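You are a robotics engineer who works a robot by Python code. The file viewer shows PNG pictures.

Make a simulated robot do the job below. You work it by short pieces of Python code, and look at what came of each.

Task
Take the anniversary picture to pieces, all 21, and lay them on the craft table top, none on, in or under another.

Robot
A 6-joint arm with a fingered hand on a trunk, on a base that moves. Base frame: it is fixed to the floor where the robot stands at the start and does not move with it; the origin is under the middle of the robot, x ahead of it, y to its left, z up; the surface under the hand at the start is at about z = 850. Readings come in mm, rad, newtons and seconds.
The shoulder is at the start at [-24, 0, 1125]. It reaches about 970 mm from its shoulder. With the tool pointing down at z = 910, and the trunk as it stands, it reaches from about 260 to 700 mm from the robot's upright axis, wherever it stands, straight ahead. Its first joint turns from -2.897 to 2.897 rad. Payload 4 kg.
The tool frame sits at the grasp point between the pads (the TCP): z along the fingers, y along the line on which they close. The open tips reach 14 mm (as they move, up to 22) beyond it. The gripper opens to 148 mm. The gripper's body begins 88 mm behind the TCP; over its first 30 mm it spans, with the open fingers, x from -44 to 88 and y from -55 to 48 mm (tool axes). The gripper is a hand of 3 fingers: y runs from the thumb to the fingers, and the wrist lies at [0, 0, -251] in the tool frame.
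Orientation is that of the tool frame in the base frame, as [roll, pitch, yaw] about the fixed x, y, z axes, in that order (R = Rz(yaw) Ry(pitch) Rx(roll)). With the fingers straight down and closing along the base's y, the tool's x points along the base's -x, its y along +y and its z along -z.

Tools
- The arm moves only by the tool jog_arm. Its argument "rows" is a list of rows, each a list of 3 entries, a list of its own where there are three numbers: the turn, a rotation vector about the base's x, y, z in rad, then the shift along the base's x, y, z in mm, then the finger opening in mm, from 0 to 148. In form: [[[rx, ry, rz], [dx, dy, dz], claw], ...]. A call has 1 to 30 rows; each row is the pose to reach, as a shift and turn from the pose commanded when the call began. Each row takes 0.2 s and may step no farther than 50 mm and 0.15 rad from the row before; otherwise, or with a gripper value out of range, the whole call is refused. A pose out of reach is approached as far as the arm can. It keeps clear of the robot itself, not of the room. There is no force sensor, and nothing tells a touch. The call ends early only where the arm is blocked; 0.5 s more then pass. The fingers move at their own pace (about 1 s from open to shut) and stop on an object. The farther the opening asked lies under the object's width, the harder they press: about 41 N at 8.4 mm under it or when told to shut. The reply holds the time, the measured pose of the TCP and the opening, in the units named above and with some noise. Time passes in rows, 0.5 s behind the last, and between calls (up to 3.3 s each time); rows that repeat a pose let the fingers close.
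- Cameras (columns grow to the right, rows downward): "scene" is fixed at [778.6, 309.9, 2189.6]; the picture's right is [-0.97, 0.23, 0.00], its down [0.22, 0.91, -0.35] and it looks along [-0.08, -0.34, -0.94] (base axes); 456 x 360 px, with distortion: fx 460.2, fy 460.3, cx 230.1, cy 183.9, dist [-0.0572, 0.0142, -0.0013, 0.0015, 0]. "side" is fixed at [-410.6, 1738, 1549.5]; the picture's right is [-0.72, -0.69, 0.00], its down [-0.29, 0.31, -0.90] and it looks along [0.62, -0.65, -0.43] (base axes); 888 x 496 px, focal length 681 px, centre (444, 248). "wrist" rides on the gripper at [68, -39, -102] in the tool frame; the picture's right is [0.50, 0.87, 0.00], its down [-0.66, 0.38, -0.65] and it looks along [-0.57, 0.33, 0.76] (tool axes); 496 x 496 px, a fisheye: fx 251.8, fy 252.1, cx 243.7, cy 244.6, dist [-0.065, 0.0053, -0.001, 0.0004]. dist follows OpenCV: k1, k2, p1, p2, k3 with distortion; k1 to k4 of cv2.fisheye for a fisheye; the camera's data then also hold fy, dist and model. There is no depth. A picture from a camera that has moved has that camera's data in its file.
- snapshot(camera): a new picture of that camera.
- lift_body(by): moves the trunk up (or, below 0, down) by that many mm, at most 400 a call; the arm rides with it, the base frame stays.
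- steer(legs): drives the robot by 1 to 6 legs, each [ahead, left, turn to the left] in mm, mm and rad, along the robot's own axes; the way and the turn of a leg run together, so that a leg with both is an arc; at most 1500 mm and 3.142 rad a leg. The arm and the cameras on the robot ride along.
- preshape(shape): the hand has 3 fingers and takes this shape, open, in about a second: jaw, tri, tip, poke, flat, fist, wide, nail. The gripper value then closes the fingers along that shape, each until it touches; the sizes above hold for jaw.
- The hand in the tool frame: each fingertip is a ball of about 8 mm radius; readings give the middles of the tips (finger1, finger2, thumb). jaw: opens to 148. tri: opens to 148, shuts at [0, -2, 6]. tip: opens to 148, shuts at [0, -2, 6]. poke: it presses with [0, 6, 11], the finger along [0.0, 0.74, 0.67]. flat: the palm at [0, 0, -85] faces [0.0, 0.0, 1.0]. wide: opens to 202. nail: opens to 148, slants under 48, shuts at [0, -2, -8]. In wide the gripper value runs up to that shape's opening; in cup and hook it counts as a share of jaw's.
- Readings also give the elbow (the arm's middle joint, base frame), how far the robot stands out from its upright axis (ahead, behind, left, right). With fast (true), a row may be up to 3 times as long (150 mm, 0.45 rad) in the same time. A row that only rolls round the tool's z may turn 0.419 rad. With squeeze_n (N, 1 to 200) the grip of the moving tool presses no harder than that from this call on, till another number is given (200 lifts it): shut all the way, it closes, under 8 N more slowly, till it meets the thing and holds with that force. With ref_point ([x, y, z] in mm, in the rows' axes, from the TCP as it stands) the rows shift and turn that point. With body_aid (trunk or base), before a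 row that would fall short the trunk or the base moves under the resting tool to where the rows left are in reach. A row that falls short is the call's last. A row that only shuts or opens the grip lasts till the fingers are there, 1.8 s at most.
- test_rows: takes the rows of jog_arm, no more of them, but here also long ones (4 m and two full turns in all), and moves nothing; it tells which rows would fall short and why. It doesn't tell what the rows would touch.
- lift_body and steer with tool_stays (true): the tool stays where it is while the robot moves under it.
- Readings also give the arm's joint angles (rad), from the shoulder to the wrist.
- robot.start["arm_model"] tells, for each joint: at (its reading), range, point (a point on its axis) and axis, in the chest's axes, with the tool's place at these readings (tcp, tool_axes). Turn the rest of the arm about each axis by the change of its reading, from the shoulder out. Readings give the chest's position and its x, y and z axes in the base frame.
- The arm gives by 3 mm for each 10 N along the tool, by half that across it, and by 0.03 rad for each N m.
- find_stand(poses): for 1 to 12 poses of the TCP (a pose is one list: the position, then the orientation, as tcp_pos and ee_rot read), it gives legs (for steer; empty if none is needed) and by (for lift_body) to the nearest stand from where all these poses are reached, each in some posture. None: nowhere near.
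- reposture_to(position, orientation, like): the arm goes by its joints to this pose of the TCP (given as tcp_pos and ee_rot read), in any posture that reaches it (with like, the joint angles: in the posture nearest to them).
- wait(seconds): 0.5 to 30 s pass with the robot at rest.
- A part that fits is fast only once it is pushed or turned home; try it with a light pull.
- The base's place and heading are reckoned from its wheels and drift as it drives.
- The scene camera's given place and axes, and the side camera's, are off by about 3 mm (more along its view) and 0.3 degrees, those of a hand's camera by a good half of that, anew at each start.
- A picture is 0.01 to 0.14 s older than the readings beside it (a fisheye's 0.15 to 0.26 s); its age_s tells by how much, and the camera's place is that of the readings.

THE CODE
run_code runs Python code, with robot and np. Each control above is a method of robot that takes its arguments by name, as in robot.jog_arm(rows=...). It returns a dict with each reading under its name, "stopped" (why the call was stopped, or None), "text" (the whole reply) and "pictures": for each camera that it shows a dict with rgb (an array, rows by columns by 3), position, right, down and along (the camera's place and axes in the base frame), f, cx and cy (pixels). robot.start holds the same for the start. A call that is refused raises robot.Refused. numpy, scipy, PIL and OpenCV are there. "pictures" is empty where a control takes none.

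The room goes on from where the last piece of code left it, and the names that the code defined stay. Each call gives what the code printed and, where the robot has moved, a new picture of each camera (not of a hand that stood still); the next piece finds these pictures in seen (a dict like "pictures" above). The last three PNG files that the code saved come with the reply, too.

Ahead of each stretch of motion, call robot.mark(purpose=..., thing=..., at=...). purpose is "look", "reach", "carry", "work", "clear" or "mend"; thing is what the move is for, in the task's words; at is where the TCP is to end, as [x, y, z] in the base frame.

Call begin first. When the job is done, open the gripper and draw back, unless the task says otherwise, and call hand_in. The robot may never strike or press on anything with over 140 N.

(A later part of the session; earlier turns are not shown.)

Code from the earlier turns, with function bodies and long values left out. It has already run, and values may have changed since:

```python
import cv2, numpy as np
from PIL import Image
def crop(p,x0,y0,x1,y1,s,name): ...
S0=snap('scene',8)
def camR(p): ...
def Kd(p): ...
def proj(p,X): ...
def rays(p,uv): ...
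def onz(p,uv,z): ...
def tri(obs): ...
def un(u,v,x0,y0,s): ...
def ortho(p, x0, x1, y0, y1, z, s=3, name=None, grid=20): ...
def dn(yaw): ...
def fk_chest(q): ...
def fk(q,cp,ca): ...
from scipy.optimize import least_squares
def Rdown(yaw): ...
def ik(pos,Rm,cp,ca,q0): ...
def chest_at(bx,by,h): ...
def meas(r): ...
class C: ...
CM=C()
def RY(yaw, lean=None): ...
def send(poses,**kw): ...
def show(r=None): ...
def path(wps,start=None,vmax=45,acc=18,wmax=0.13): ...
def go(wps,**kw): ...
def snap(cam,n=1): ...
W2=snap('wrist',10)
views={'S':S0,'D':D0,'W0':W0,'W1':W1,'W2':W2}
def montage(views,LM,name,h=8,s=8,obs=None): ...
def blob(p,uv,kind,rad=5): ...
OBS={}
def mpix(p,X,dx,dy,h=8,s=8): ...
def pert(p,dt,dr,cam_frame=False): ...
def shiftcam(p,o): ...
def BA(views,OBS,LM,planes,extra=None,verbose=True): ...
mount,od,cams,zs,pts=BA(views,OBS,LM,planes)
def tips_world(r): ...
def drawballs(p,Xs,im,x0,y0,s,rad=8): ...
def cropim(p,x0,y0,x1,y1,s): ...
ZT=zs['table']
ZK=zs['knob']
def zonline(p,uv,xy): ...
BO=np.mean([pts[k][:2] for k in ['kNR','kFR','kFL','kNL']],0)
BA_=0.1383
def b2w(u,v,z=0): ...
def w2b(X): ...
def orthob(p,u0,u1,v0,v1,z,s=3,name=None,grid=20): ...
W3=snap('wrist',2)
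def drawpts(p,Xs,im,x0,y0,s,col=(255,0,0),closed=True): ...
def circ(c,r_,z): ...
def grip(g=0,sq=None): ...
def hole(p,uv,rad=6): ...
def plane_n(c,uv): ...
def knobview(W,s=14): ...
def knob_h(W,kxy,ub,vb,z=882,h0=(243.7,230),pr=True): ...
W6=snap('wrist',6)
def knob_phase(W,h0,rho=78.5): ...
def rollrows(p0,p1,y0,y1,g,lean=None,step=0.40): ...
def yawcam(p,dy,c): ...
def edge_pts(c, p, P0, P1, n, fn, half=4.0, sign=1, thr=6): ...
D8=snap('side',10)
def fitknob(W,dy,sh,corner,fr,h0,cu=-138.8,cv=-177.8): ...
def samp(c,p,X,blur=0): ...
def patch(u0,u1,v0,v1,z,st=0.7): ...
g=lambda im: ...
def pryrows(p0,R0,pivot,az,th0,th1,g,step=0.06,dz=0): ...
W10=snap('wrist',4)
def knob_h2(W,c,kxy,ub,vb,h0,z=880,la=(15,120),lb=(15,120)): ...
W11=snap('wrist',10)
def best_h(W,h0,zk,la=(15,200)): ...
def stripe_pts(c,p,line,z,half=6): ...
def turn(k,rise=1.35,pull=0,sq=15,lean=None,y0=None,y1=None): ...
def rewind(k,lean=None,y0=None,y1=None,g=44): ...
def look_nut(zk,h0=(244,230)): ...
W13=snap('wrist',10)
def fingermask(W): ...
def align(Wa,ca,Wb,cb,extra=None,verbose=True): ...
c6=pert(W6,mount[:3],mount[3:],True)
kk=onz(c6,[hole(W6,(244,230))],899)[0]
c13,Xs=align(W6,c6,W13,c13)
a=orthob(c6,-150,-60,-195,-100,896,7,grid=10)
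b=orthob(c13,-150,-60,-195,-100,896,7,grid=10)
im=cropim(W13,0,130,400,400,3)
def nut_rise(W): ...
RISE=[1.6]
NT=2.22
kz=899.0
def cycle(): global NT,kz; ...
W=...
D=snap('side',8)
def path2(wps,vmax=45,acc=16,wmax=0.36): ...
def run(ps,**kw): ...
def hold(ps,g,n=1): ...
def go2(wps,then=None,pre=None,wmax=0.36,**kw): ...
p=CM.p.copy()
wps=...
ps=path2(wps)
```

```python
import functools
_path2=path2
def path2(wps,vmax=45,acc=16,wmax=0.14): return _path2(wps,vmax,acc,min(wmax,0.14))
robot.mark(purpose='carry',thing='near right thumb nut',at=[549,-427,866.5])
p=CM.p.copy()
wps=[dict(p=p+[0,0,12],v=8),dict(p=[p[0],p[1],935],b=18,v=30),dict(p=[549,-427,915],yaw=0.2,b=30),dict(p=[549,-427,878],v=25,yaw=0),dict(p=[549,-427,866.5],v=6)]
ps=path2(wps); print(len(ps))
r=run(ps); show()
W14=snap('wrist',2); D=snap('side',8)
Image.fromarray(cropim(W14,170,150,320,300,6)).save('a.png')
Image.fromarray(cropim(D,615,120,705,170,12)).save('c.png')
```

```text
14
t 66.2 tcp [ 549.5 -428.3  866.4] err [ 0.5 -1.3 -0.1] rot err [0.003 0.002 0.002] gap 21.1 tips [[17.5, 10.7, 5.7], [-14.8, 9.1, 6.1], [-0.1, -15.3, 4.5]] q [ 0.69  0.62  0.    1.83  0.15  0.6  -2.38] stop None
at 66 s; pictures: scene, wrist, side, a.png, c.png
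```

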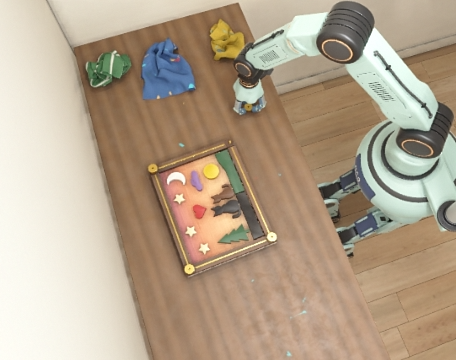

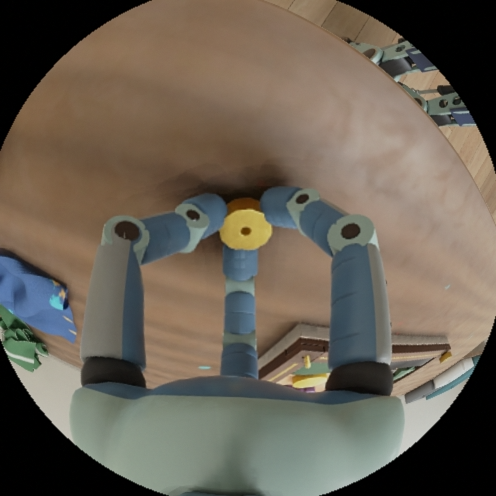

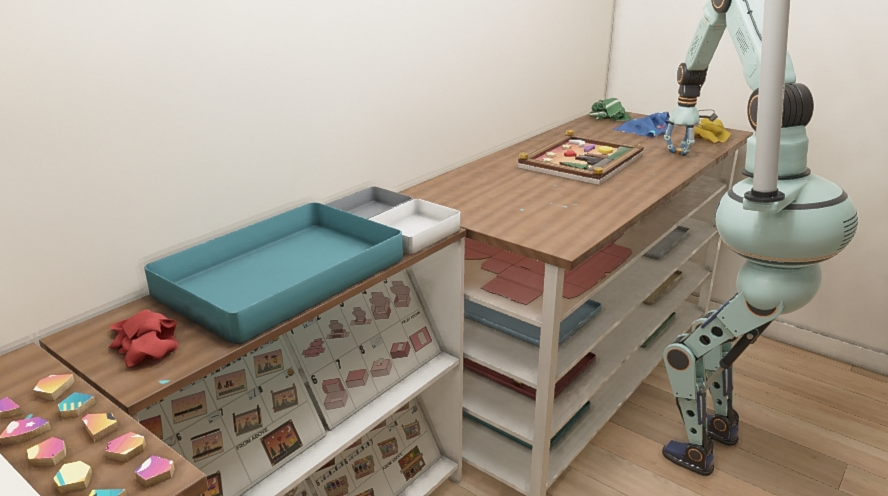

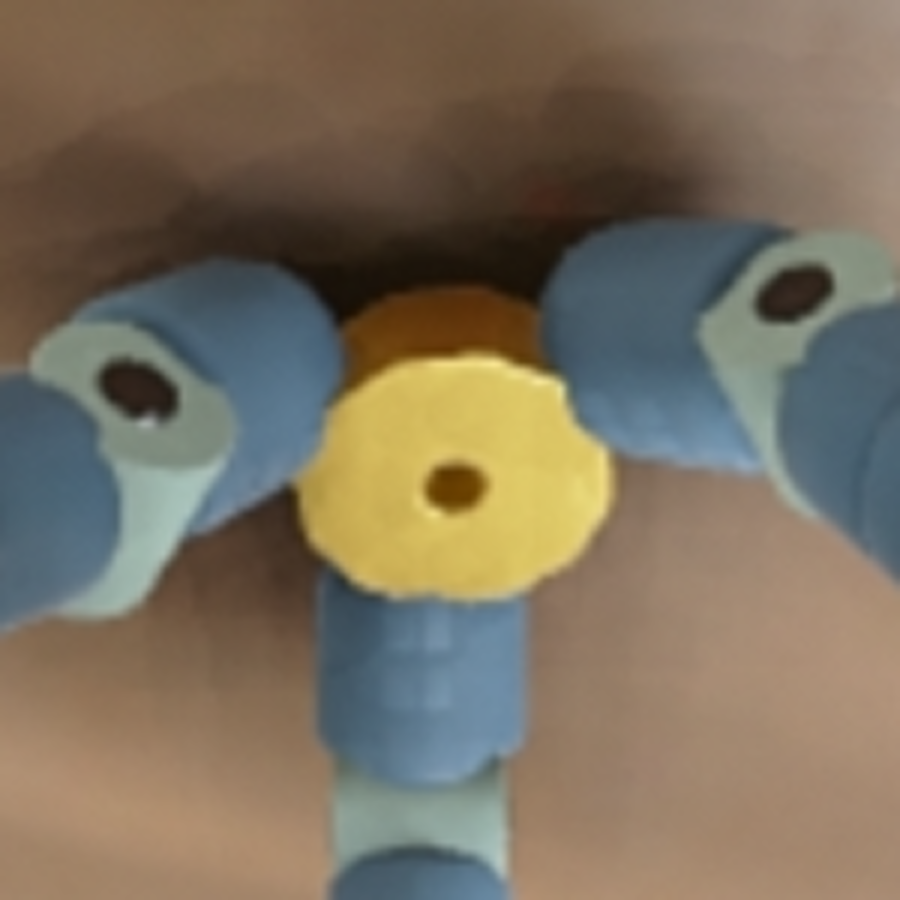

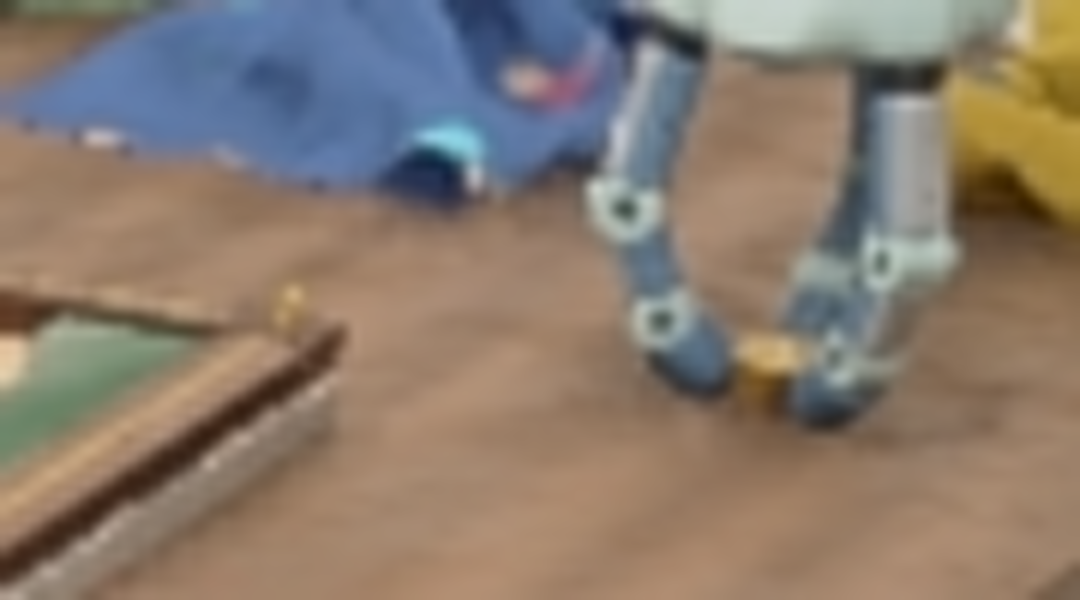

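```python
BO0=BO.copy(); BA0=BA_
def scene_cam(S):
    c=dict(cams['S']); c['rgb']=S['rgb']; return c
def knob_scene(S,xy,z=896.2):
    c=scene_cam(S); im=ortho(c,xy[0]-25,xy[0]+25,xy[1]-25,xy[1]+25,z,4,grid=0).astype(np.float32)
    f=im[...,1]; yy,xx=np.mgrid[0:200,0:200]; best=None
    ker=np.zeros((141,141),np.float32); Y,X=np.mgrid[-70:71,-70:71]; rr=np.hypot(X,Y)/4
    ker[(rr>10.5)&(rr<13.5)]=1; ker[(rr>14.5)&(rr<17)]=-1; ker[ker>0]/=(ker>0).sum(); ker[ker<0]/=(ker<0).sum()
    s=cv2.filter2D(f,-1,ker); s[np.hypot(xx-100,yy-100)>45]=-99; i,j=np.unravel_index(np.argmax(s),s.shape)
    return np.array([xy[0]+25-(i+.5)/4,xy[1]+25-(j+.5)/4]),s[i,j]
S=snap('scene',6); KB={}
for n in ('kFR','kFL','kNL'):
    a,_=knob_scene(S0,pts[n]); b,sc1=knob_scene(S,pts[n]+[0,5,0]); KB[n]=pts[n][:2]-a; print(n,(a-pts[n][:2]).round(1),(b+KB[n]).round(1),sc1)
kFR=knob_scene(S,pts['kFR']+[0,5,0])[0]+KB['kFR']
sh=np.array([162,-111]); d=(kFR-sh)/np.linalg.norm(kFR-sh); print(np.linalg.norm(kFR-sh))
def leanv(d,a): return np.array([d[1],-d[0],0])*a   # top of the hand leans back toward the robot
L=leanv(d,0.12); print(RY(0,L).as_matrix()[:,2])
def qfor(p,yaw,lean=None,q0=None):
    q0=np.array(q0 if q0 is not None else CM.last['joint angles'],float).copy(); q0[6]=np.clip(-1.57-yaw+1.1*np.arctan2(p[1]+111,p[0]-162),-2.9,2.9)
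    return ik(np.array(p,float),RY(yaw,lean).as_matrix(),CM.last['chest position'],CM.last['chest axes'],q0)
for z in (897,930): print(qfor([*kFR,z],-1.9,L))
rows=[[list((RY(-1.9,L)*CM.R.inv()).as_rotvec()),list(np.r_[kFR,z]-CM.p),44] for z in (935,897)]
print(robot.test_rows(rows=rows)['text'])
```

```text
kFR [0.1 0.9] [ 891.1 -269.8] 63.408566
kFL [-0.4  0.1] [844.2  58. ] 108.84617
kNL [0.1 0.1] [593.4  21.4] 100.75283
746.1570151244487
[ 0.1169712  -0.02547057 -0.99280864]
(array([0.21937401, 1.17849954, 0.        , 0.48940604, 0.03035301,
       1.22436359, 0.10750231]), np.float64(2.894535922046842e-13))
(array([0.2207212 , 1.14970394, 0.        , 0.45377327, 0.03007313,
       1.28880313, 0.10813505]), np.float64(1.4198480206331537e-12))
every row is in reach
fingertips at the last pose, as now bent (base frame): [[908.0, -257.0, 892.0], [896.0, -288.0, 891.0], [877.0, -266.0, 889.0]]
at 66 s; pictures: scene, wrist, side
```

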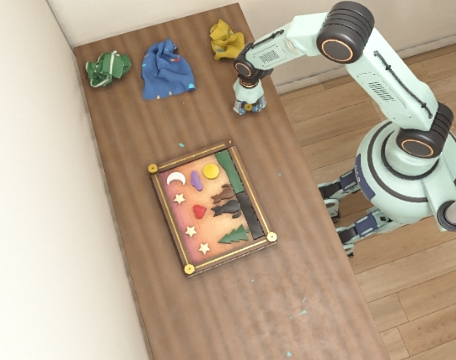

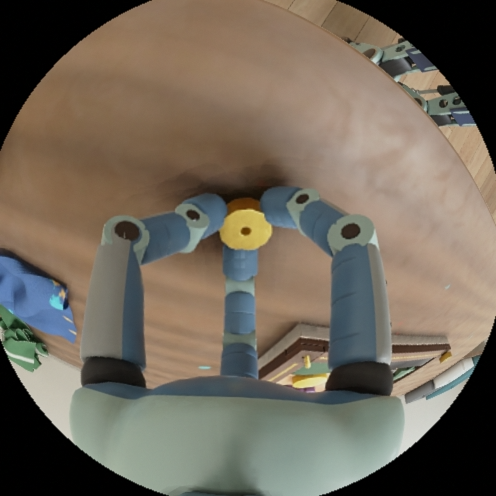

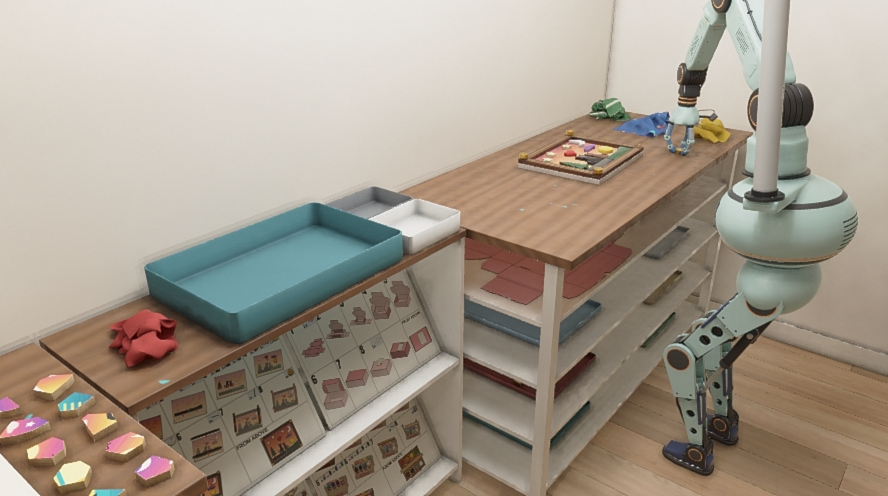

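```python
robot.mark(purpose='clear',thing='near right thumb nut',at=[549,-427,900])
p=CM.p.copy()
r=run(hold([(p,CM.R,CM.g,CM.yaw,CM.lean)],44)[1:])
robot.mark(purpose='reach',thing='far right thumb nut',at=[*kFR,897.7])
tgt=np.r_[kFR-d*0.7,897.7]
r=go2([dict(p=p+[0,0,60],b=35,v=35),dict(p=tgt+[-6,1,50],yaw=-2.6,lean=L,b=30,g=46),dict(p=tgt+[-1,0,22],yaw=-2.83,v=25)]); show()
def wcam(W): return pert(W,mount[:3],mount[3:],True)
W15=snap('wrist',3); c=wcam(W15); h=hole(W15,proj(c,[*kFR,896])[0]); print(h,onz(c,[h],896))
im=cropim(W15,150,130,340,310,5); drawballs(c,tips_world(r),im,150,130,5); drawpts(c,circ(kFR,14,ZK),im,150,130,5); Image.fromarray(im).save('a.png')
```

```text
t 73.3 tcp [ 890.5 -269.8  920.1] err [ 1.1 -0.2  0.4] rot err [-0.     0.003  0.001] gap 44.3 tips [[25.5, 14.9, 6.1], [-25.5, 15.4, 5.3], [-0.4, -30.9, 5.5]] q [0.22 1.15 0.   0.48 0.03 1.26 1.04] stop None
[234.58823529 209.47058824] [[ 887.34724022 -269.04103955  896.        ]]
at 73 s; pictures: scene, wrist, side, a.png
```

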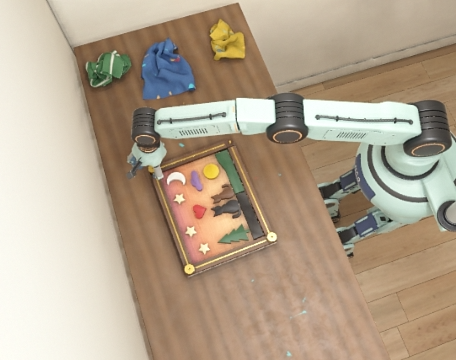

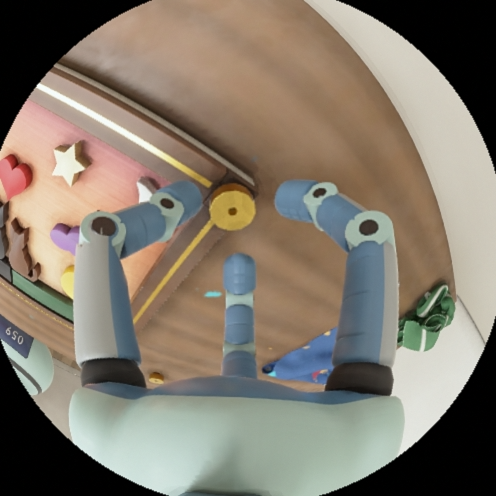

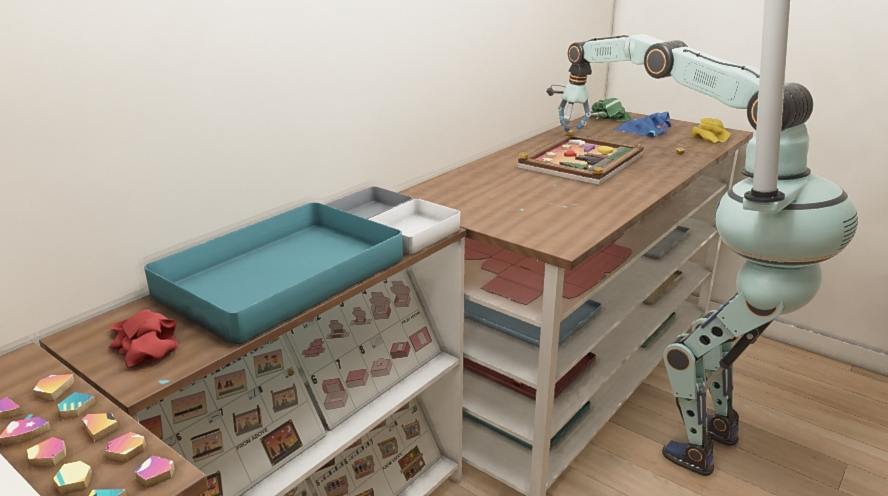

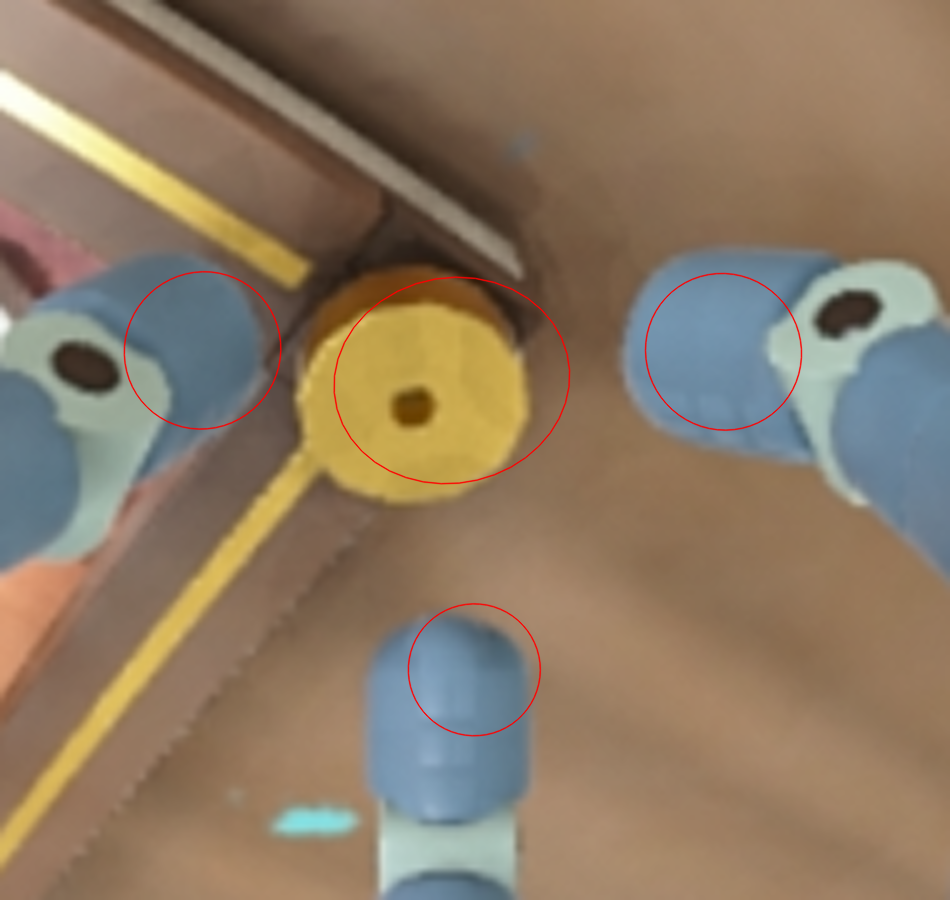

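```python
def hole(p,uv,rad=9):
    im=p['rgb'].astype(np.float32)[...,1]; uv=np.array(uv,float); yy,xx=np.mgrid[-10:11,-10:11]
    u,v=np.round(uv).astype(int); gsm=cv2.GaussianBlur(im,(0,0),2)-cv2.GaussianBlur(im,(0,0),7)
    t=gsm[v-12:v+13,u-12:u+13]; Y,X=np.mgrid[-12:13,-12:13]; i,j=np.unravel_index(np.argmin(np.where(np.hypot(X,Y)<=rad+3,t,99)),t.shape); u+=j-12; v+=i-12
    t=im[v-10:v+11,u-10:u+11]; rr=np.hypot(xx,yy); hi=np.median(t[(rr>7.5)&(rr<10)]); lo=t[rr<4].min()
    w=np.clip((hi-t)/(hi-lo)*2.5-0.6,0,1)*(rr<8)
    return np.array([u+(w*xx).sum()/w.sum(),v+(w*yy).sum()/w.sum()])
LM2={k_:v_.copy() for k_,v_ in pts.items()}
LM2['s7']=onz(wcam(W2),[un(408,702,0,0,2.6)],ZT)[0]
views2=dict(views); OBS2=dict(OBS)
new={'W3':W3,'W6':W6,'W13':W13,'W10':W10,'W11':W11,'W14':W14,'W15':W15}
for vn,W in new.items():
    views2[vn]=W; fm=fingermask(W)
    for ln,kind in [('s1','cyan'),('s2','cyan'),('s3','cyan'),('s5','yel'),('s6','red')]:
        uv=proj(wcam(W),LM2[ln])[0]
        if not(12<uv[0]<484 and 12<uv[1]<484): continue
        b=blob(W,uv,kind,rad=6)
        if b is not None and W['rgb'][int(b[1])-5:int(b[1])+6,int(b[0])-5:int(b[0])+6].astype(float).mean((0,1))@[1,0,-1]>15: OBS2[(vn,ln)]=b
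OBS2[('W3','kNR')]=hole(W3,(244.6,226.4))
montage({k_:wcam(v_) for k_,v_ in new.items()},{k_:LM2[k_] for k_ in ('s1','s2','s3','s5','s6')},'a.png',h=10,s=6,obs=OBS2)
```

```text
at 73 s; pictures: a.png
```

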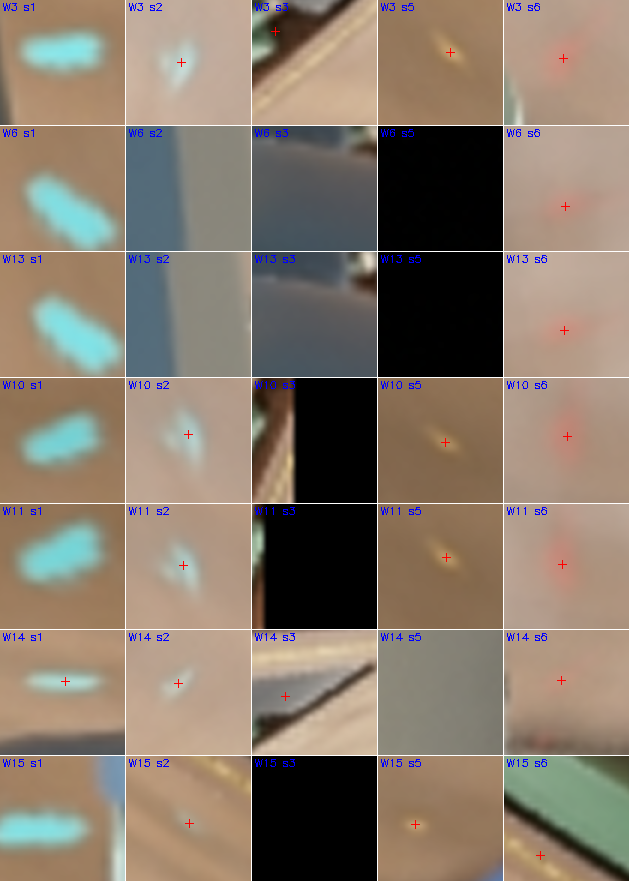

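```python
for k_ in [('W3','s3'),('W14','s3'),('W15','s6')]: OBS2.pop(k_,None)
def bigblob(W,uv):
    im=W['rgb'].astype(np.float32); u,v=np.round(uv).astype(int); t=im[v-16:v+17,u-16:u+17]; f=t[...,1]+t[...,2]-2*t[...,0]
    w=np.clip((f-np.median(f))/(f.max()-np.median(f))*2-0.5,0,1); n,lab=cv2.connectedComponents((w>0).astype(np.uint8)); yy,xx=np.mgrid[-16:17,-16:17]
    k=np.unravel_index(np.argmax(f*(np.hypot(xx,yy)<8)),f.shape); w=w*(lab==lab[k]); return np.array([u+(w*xx).sum()/w.sum(),v+(w*yy).sum()/w.sum()])
for vn in ['W1','W2']+list(new):
    W=views2[vn]; OBS2[(vn,'s1')]=bigblob(W,proj(wcam(W),LM2['s1'])[0])
LM2['kFR2']=np.r_[kFR,896.2]; LM2.pop('s7')
OBS2[('W15','kFR2')]=hole(W15,(232,211)); OBS2[('S','kFR2')]=proj(cams['S'],LM2['kFR2'])[0]
planes2={l:('knob' if l[0]=='k' else 'table') for l in LM2}
mount2,od2,cams2,zs2,pts2=BA(views2,OBS2,LM2,planes2)
```

```text
cost 29.517009009584385 mount [ 2.5285e+00 -1.5561e+00 -2.1818e+00 -2.5000e-03  1.3000e-03 -3.0000e-04] sd [0.4989 0.787  0.9938 0.0014 0.0015 0.0016] od [ 2.7809 -0.6907  0.0028] zs {'knob': np.float64(896.1676228262677), 'table': np.float64(849.2930108354983)} [1.25 1.2 ]
kNR [ 634.2 -307.7  896.1] [0.4 0.4 1.3] {'S': [0.1, 0.0], 'W0': [-0.1, -0.2], 'D': [0.2, 0.0], 'W1': [0.3, -0.2], 'W2': [-0.1, 0.1], 'W3': [-0.0, 0.1]}
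kFR [ 885.1 -273.1  896.2] [0.8 0.6 1.3] {'S': [0.0, 0.1], 'W0': [0.0, -0.1], 'D': [-0.0, -0.1], 'W1': [0.1, -0.0], 'W2': [-0.1, 0.1]}
kFL [840.1  55.  896.1] [1.  0.9 1.3] {'S': [-0.0, -0.1], 'W0': [0.0, 0.2], 'D': [0.1, 0.1], 'W1': [0.0, 0.1]}
kNL [589.1  20.2 896.3] [0.9 0.9 1.3] {'S': [0.1, 0.3], 'W0': [0.0, -0.0], 'D': [0.1, -0.0], 'W2': [-0.3, -0.2]}
s1 [ 788.2 -347.1  849.3] [0.4 0.4 1.2] {'S': [-0.1, -0.1], 'W0': [0.1, 0.0], 'W1': [0.1, 0.0], 'W2': [0.2, -0.1], 'W14': [-0.2, 0.2], 'W3': [0.0, -0.0], 'W6': [-0.0, -0.0], 'W13': [-0.1, -0.1], 'W10': [0.1, -0.0], 'W11': [-0.1, 0.1], 'W15': [-0.1, 0.0]}
s2 [ 507.8 -174.4  849.3] [0.6 0.6 1.2] {'S': [-0.0, 0.1], 'D': [-0.1, -0.1], 'W0': [-0.0, 0.0], 'W2': [-0.0, 0.0], 'W3': [0.1, -0.0], 'W10': [-0.2, 0.2], 'W11': [-0.1, -0.0], 'W14': [0.4, 0.0], 'W15': [-0.1, -0.0]}
s3 [672.1 125.3 849.3] [1.  1.  1.2] {'S': [-0.1, -0.1], 'D': [-0.1, -0.0], 'W0': [0.1, -0.2], 'W2': [-0.0, 0.1]}
s4 [624.9 345.  849.3] [1.4 1.3 1.2] {'D': [-0.1, 0.1], 'W1': [-0.3, -0.1], 'W2': [0.0, -0.1], 'S': [0.1, -0.0]}
s5 [ 751.5 -496.1  849.3] [0.6 0.6 1.2] {'W1': [0.2, 0.1], 'W2': [0.2, 0.0], 'S': [-0.1, -0.1], 'W3': [-0.1, 0.1], 'W10': [-0.1, -0.3], 'W11': [0.0, 0.1], 'W15': [0.1, -0.0]}
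s6 [ 584.9 -180.4  849.2] [0.5 0.6 1.2] {'W0': [-0.1, 0.3], 'W1': [-0.2, 0.1], 'W2': [0.1, 0.1], 'W3': [0.1, -0.0], 'W6': [0.0, -0.2], 'W13': [0.1, 0.0], 'W10': [0.0, -0.0], 'W11': [-0.0, -0.0], 'W14': [0.0, 0.1]}
kFR2 [ 888.5 -268.6  896.2] [0.5 0.5 1.3] {'W15': [-0.0, -0.0], 'S': [-0.1, -0.1]}
at 73 s; pictures: none, as the robot has not moved
```

```python
mount_old=mount.copy(); mount,cams,pts=mount2,cams2,pts2; ZT=849.3
BO=np.mean([pts[k_][:2] for k_ in ['kNR','kFR','kFL','kNL']],0); BA_=0.1378; BO0=BO.copy(); BA0=BA_
kFR=pts['kFR2'][:2]
tgt=np.r_[kFR-d*0.7-[0.8,-0.2],897.0]
r=go2([dict(p=tgt,v=9)],then=0,squeeze_n=20); show()
robot.mark(purpose='work',thing='draw the picture nearer by its far right thumb nut',at=list(tgt+[-38,12,0]))
k=np.array([kFR[0]-38,kFR[1]+12,897.6])
r=go2([dict(p=k,lean=[0,0,0],v=10)]); show()
q=r['joint angles'][6]; Y1=CM.yaw+q+2.95; Y0=CM.yaw+q-2.95; print(Y0,Y1)
robot.mark(purpose='work',thing='unscrew the far right thumb nut',at=list(k))
W16=snap('wrist',2); Image.fromarray(cropim(W16,150,130,340,310,5)).save('a.png')
```

```text
t 75.9 tcp [ 887.7 -268.2  895.5] err [ 0.7  0.1 -1.5] rot err [0.003 0.004 0.003] gap 24.9 tips [[16.5, 9.6, 5.0], [-17.1, 11.0, 3.9], [0.9, -17.0, 5.2]] q [0.22 1.15 0.   0.56 0.03 1.19 1.03] stop None
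t 77.5 tcp [ 852.7 -260.2  895.9] err [ 2.2 -3.6 -1.7] rot err [-0.005 -0.008 -0.003] gap 24.2 tips [[17.6, 10.6, 6.0], [-15.9, 12.4, 3.7], [0.6, -13.7, 4.2]] q [0.22 1.08 0.   0.68 0.03 1.24 1.04] stop None
-4.74 1.1600000000000001
at 77 s; pictures: scene, wrist, side, a.png
```

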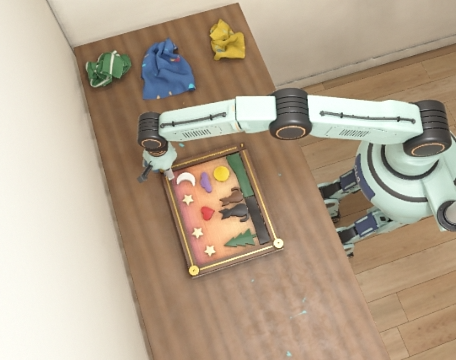

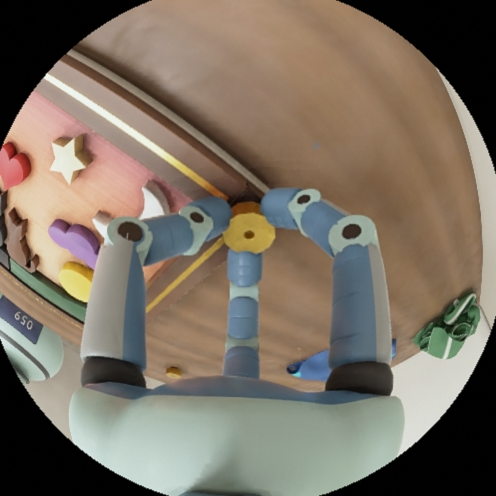

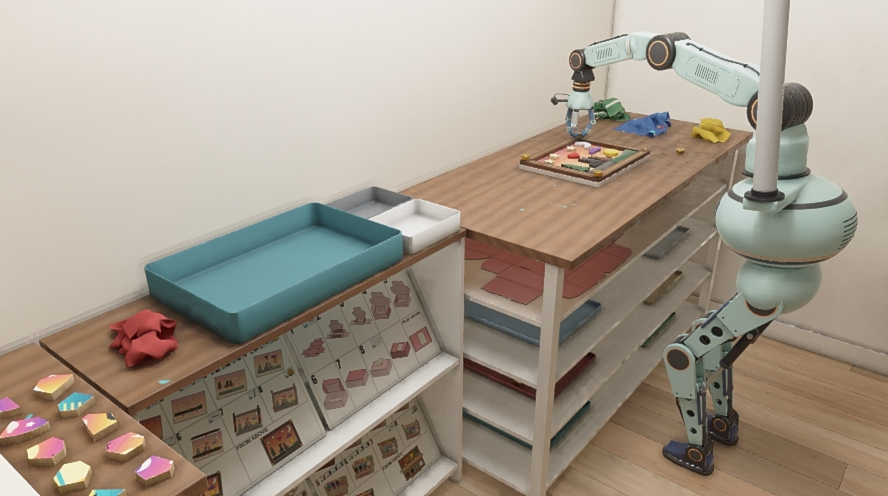

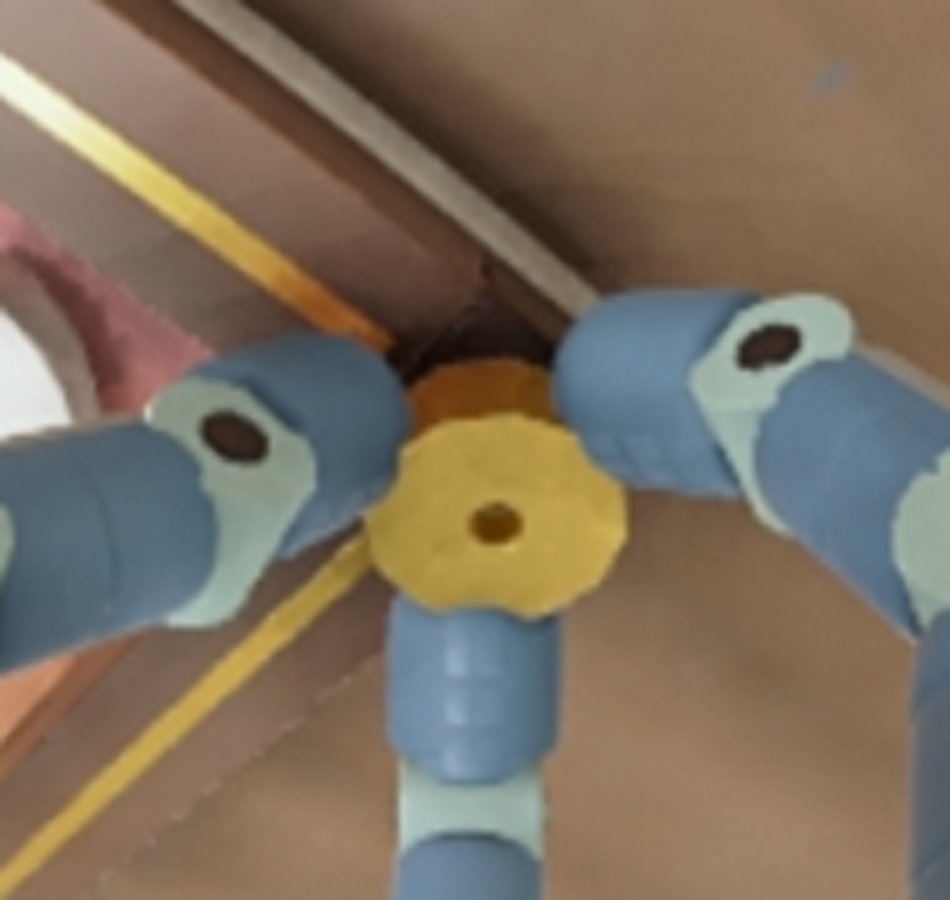

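```python
def nut_xy(z):
    W=snap('wrist',2); c=wcam(W); h=hole(W,(244.5,230)); return onz(c,[h],z)[0][:2],W
ERR=np.array([0.9,-0.3,-0.6])
xy,_=nut_xy(896.2); print(xy)
k=np.r_[xy-ERR[:2],897.6]
def stroke(k,y0,pull=0,first=False):
    rows=[]
    if np.linalg.norm(k-CM.p)>0.3: rows.append((k,RY(y0),CM.g))
    if CM.g>0: rows.append((k,RY(y0),0))
    rise=0.8*(Y1-y0)/(2*np.pi)
    rows+=rollrows(k,k+[0,0,rise],y0,Y1,0)
    if pull: rows.append((k+[0,0,rise+pull],RY(Y1),0))
    r=send(rows,squeeze_n=15); CM.yaw=Y1
    return r,k+[0,0,rise],(Y1-y0)/(2*np.pi)
def unwind(k,y0):
    rows=[]
    if np.linalg.norm(k-CM.p)>0.3: rows.append((k,RY(Y1),CM.g))
    r=send(rows+[(k,RY(Y1),42)]+rollrows(k,k,Y1,y0,42)); CM.yaw=y0
    return r
def unscrew(k,nt,target,zn=896.2):
    while True:
        last=nt+(Y1-CM.yaw)/(2*np.pi)>=target-1e-3
        r,k,dn_=stroke(k,CM.yaw,pull=4 if last else 0); nt+=dn_; e=meas(r)[0]-CM.p
        print('turns',round(nt,2),'err',e.round(1),'gap',r['finger_gap'],r['stopped'])
        if last or r['stopped']: return k,nt,e
        r=unwind(k,max(Y0,Y1-(target-nt)*2*np.pi))
        if r['stopped']: return k,nt,e
        xy,_=nut_xy(zn+0.8*nt); e=meas(r)[0]-CM.p; off=xy-meas(r)[0][:2]; print('   nut off',off.round(1),'err',e.round(1))
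        if 1.2<np.linalg.norm(off)<6: k=k+np.r_[off*0.8,0]
k,NT,e=unscrew(k,0,3.45)
W=snap('wrist',2); Image.fromarray(cropim(W,150,130,340,310,5)).save('a.png')
```

```text
[ 855.89685284 -265.16422703]
turns 0.64 err [ 2.6  0.2 -0.6] gap 24.9 None
   nut off [0.4 2.2] err [-0.1 -2.1 -0.9]
turns 1.57 err [ 2.   0.  -1.7] gap 22.4 None
   nut off [-1.2  1.1] err [ 1.2  0.  -0.1]
turns 2.51 err [ 0.5 -0.6 -1.7] gap 21.9 None
   nut off [0.1 1.3] err [-0.  -1.3 -0.9]
turns 3.45 err [ 1.   1.1 -4.8] gap 25.2 None
at 107 s; pictures: scene, wrist, side, a.png
```

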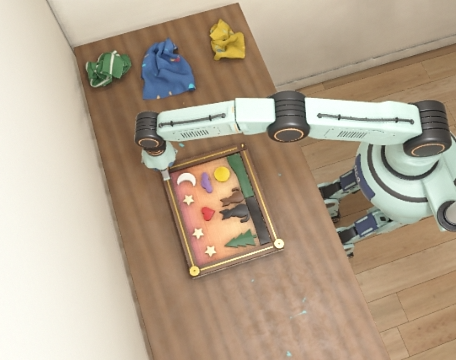

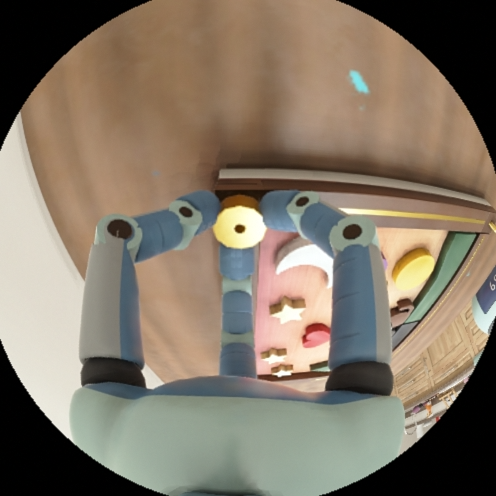

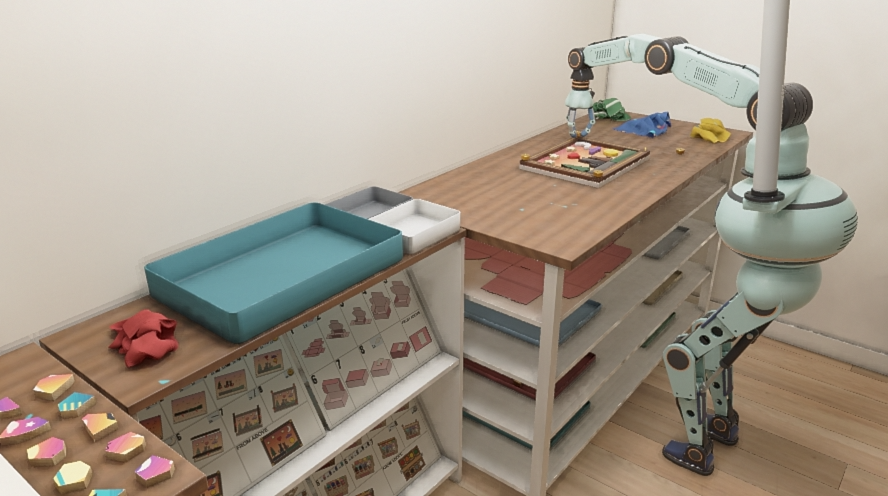

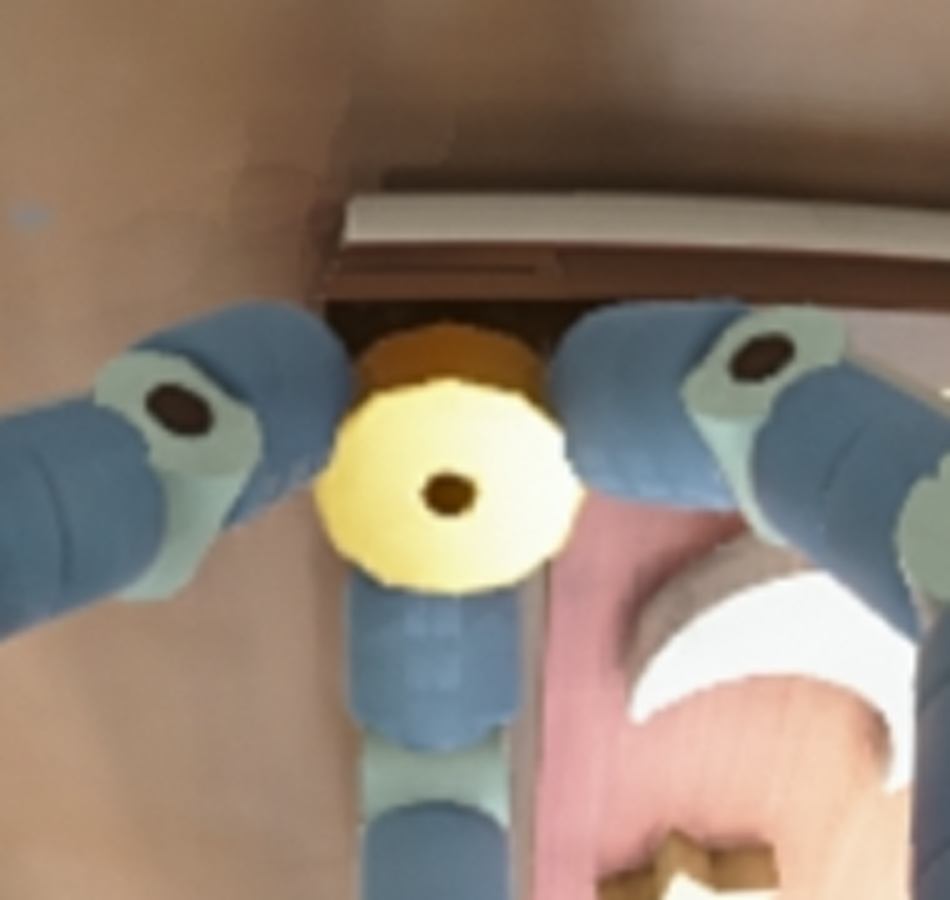

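```python
r=unwind(k,Y1-0.75*2*np.pi)
k,NT,e=unscrew(k,NT,4.2)
W=snap('wrist',2); Image.fromarray(cropim(W,150,130,340,310,5)).save('a.png')
```

```text
turns 4.2 err [ 0.9 -1.7  0. ] gap 22.7 None
at 115 s; pictures: scene, wrist, side, a.png
```

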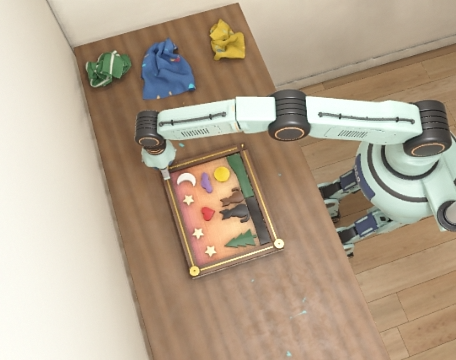

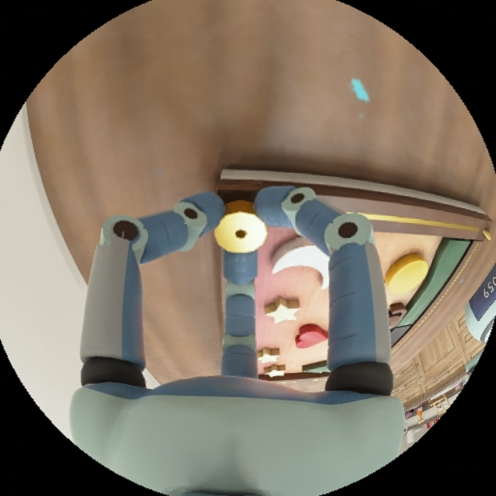

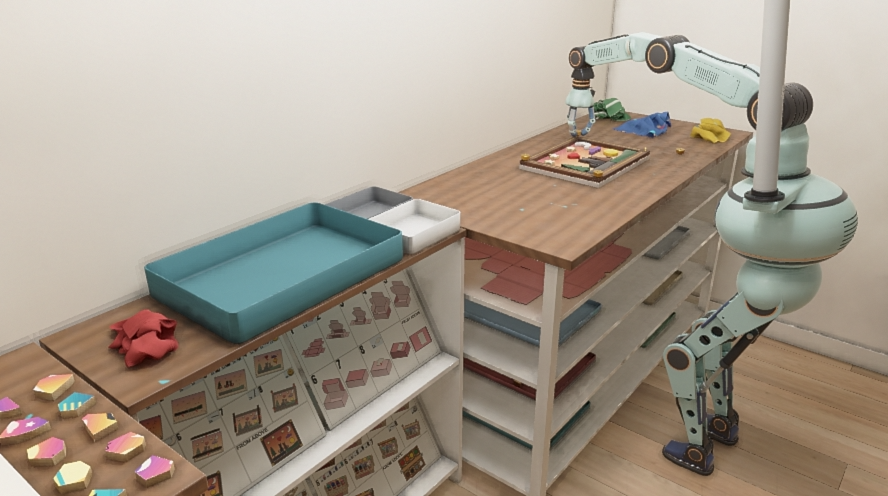

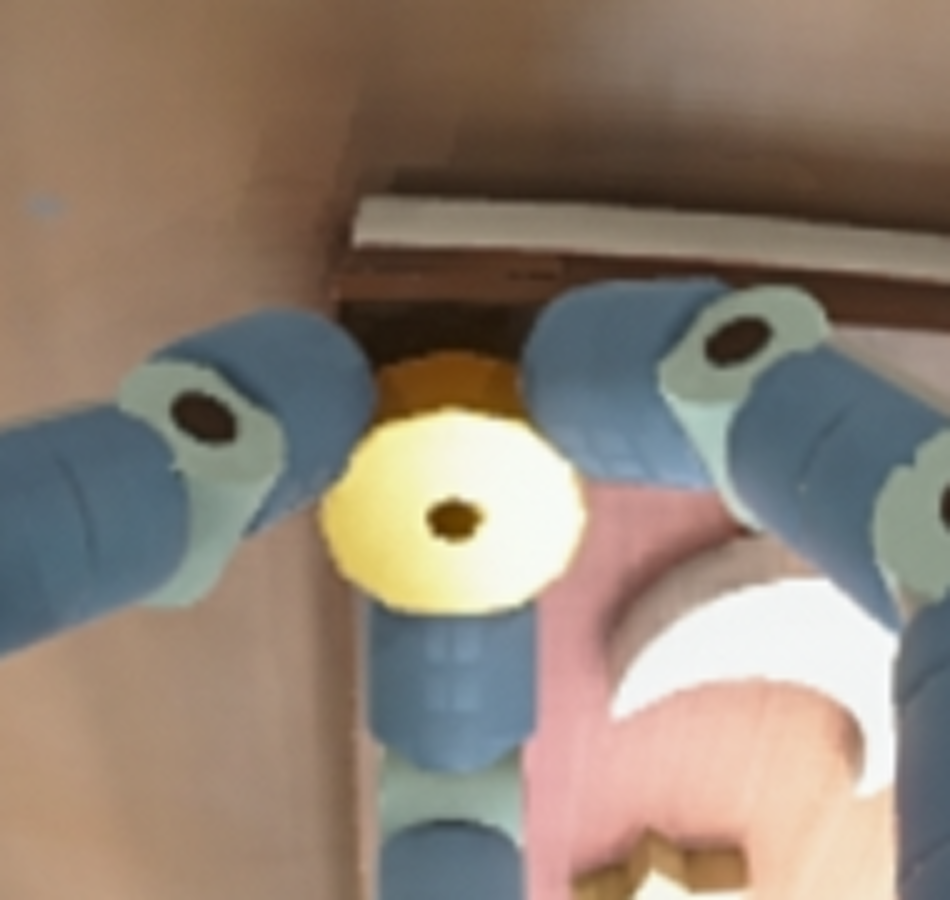

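```python
S=snap('scene',8)
for n in ('kFR','kFL','kNL'):
    a,_=knob_scene(S0,pts[n]); KB[n]=pts[n][:2]-a
def board_pose(S,guess,mask=None,ref=None):
    # planar pose of the picture from the scene camera against its first picture
    U,V=np.meshgrid(np.arange(-142,142,2.),np.arange(-182,182,2.)); U=U.ravel(); V=V.ravel()
    if mask is not None: m=mask(U,V); U,V=U[m],V[m]
    def P(x):
        c,s=np.cos(x[2]),np.sin(x[2]); return np.c_[x[0]+c*U-s*V,x[1]+s*U+c*V,np.full(len(U),877.)]
    x=np.array(guess,float)
    for bl in (2.5,1.2,0.6):
        hp=lambda Z:{'rgb':cv2.GaussianBlur(Z['rgb'].astype(np.float32),(0,0),bl)-cv2.GaussianBlur(Z['rgb'].astype(np.float32),(0,0),bl*4)}
        A_,B_=hp(S0),hp(S); ref_=samp(cams['S'],A_,P([*BO0,BA0])); sc_=np.array([1,1,.005])
        s=least_squares(lambda y:(samp(cams['S'],B_,P(x+(y-10)*sc_))-ref_).ravel(),np.full(3,10.),diff_step=0.02,loss='cauchy',f_scale=4); x=x+(s.x-10)*sc_
    return x
x=board_pose(S,[713,-115,0.08],mask=lambda u,v:~((u>90)&(v<-110))); print(x, x[:2]-BO0)
BO=x[:2].copy(); BA_=x[2]
for n,uv in [('kFL',(126.6,165.4)),('kNL',(-126.6,165.4))]:
    g_=b2w(*uv); print(n,g_.round(1),(knob_scene(S,g_)[0]+KB[n]).round(1))
print('FR',b2w(126.6,-165.4),k)
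print('shoulder',w2b([162,-111]),'table edge',w2b([[468,-858],[391,0],[345,518]]),'blue',w2b([[690,-530],[880,-535]]),'yellow',w2b([[490,-620],[610,-635]]),'nut1',w2b([549,-428]))
orthob(scene_cam(S),-340,320,-560,560,ZT,1.2,'a.png',grid=50);
```

```text
[ 7.15914575e+02 -1.07126328e+02  8.32199875e-02] [-21.19496351  19.25382457]
kFL [828.3  68.2   0. ] [828.8  68.2]
kNL [576.   47.2   0. ] [576.   47.2]
FR [ 855.82514281 -261.43042027    0.        ] [ 854.45325763 -261.25284111  900.96      ]
shoulder [-552.31959035   42.18330852] table edge [[-309.47219108 -727.66741771]
 [-314.88535024  133.7637738 ]
 [-317.66794121  653.7947894 ]] blue [[ -60.97582547 -419.25607506]
 [ 127.95100554 -440.03232413]] yellow [[-267.76482513 -492.31981176]
 [-149.42697879 -517.24277556]] nut1 [-193.00921052 -305.88859634]
at 115 s; pictures: a.png
```

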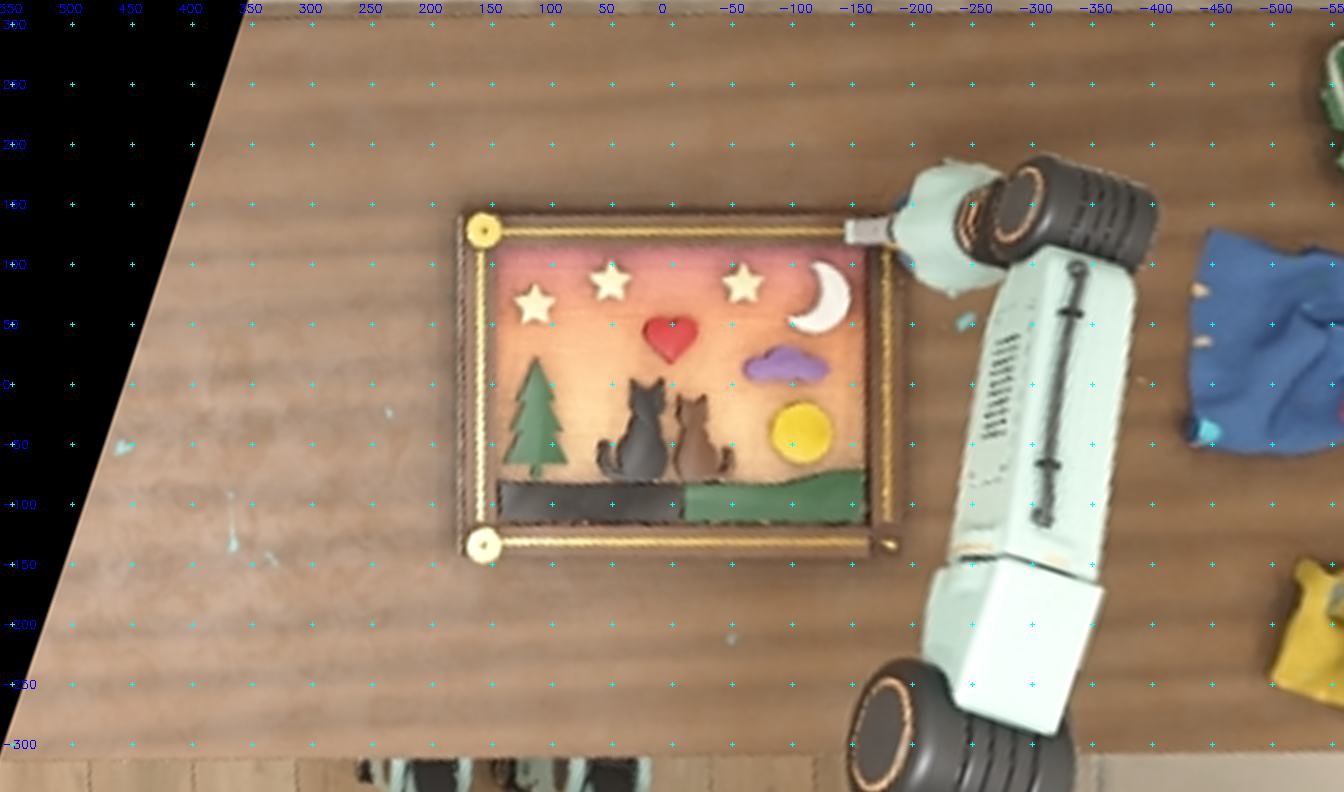

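```python
TO=BO.copy(); TA=BA_
def t2w(u,v,z=0.): c,s=np.cos(TA),np.sin(TA); return np.array([TO[0]+c*u-s*v,TO[1]+s*u+c*v,z])
def carry(name,dest,yaw=None,lift=12,zc=935,vlift=8,vend=6,via=None):
    robot.mark(purpose='carry',thing=name,at=[float(a) for a in dest])
    p=CM.p.copy(); yaw=CM.yaw if yaw is None else yaw; dest=np.array(dest,float)
    wps=[dict(p=p+[0,0,lift],v=vlift),dict(p=[p[0],p[1],zc],b=max(zc-p[2]-lift,1),bb=40,v=30)]
    if via is not None: wps.append(dict(p=via,b=60))
    wps+=[dict(p=[dest[0],dest[1],zc-12],yaw=yaw,lean=[0,0,0],b=35),dict(p=dest+[0,0,10],v=28),dict(p=dest,v=vend)]
    return go2(wps)
def release(name,g):
    robot.mark(purpose='clear',thing=name,at=[float(a) for a in CM.p+[0,0,50]])
    return send([(CM.p,CM.R,g)])
def approach(name,tgt,yaw,g,above=22,zc=935,lean=None,stop=True):
    tgt=np.array(tgt,float); robot.mark(purpose='reach',thing=name,at=[float(a) for a in tgt])
    p=CM.p.copy(); lean=np.zeros(3) if lean is None else lean
    zc=max(zc,tgt[2]+above+18)
    wps=[dict(p=[p[0],p[1],zc],b=max(zc-p[2]-25,10),bb=45,v=35),dict(p=[tgt[0],tgt[1],zc],yaw=yaw,lean=lean,g=g,b=zc-tgt[2]-above,ba=45),dict(p=tgt+[0,0,above],v=25)]
    if not stop: wps.append(dict(p=tgt,v=9))
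    return go2(wps)
r=carry('far right thumb nut',t2w(15,-315,865.8),yaw=0.3); show()
r=release('far right thumb nut',42)
kFL=np.array([828.6,68.2])
r=approach('far left thumb nut',[*(kFL-ERR[:2]),897.6],-1.5,44,zc=945); show()
W=snap('wrist',2); c=wcam(W); h=hole(W,proj(c,[*kFL,896.2])[0]); print(h,onz(c,[h],896.2))
im=cropim(W,150,130,340,310,5); drawballs(c,tips_world(r),im,150,130,5); drawpts(c,circ(kFL,14,ZK),im,150,130,5); Image.fromarray(im).save('a.png')
```

```text
t 118.3 tcp [ 757.4 -419.5  864.9] err [ 0.4  0.3 -0.9] rot err [0.002 0.    0.004] gap 22.7 tips [[16.5, 9.7, 5.0], [-16.8, 9.7, 5.1], [0.4, -16.3, 4.4]] q [ 0.48  1.    0.    0.98  0.07  1.05 -2.39] stop None
t 123.7 tcp [828.7  68.4 917.9] err [ 1.  -0.1 -1.7] rot err [ 0.    -0.001 -0.002] gap 45.2 tips [[25.9, 14.5, 4.9], [-26.5, 14.0, 5.6], [-1.1, -30.4, 6.2]] q [-0.26  0.99  0.    0.81 -0.04  1.21  0.21] stop None
[235.71855679 211.30902958] [[827.82773877  67.17633185 896.2       ]]
at 124 s; pictures: scene, wrist, side, a.png
```

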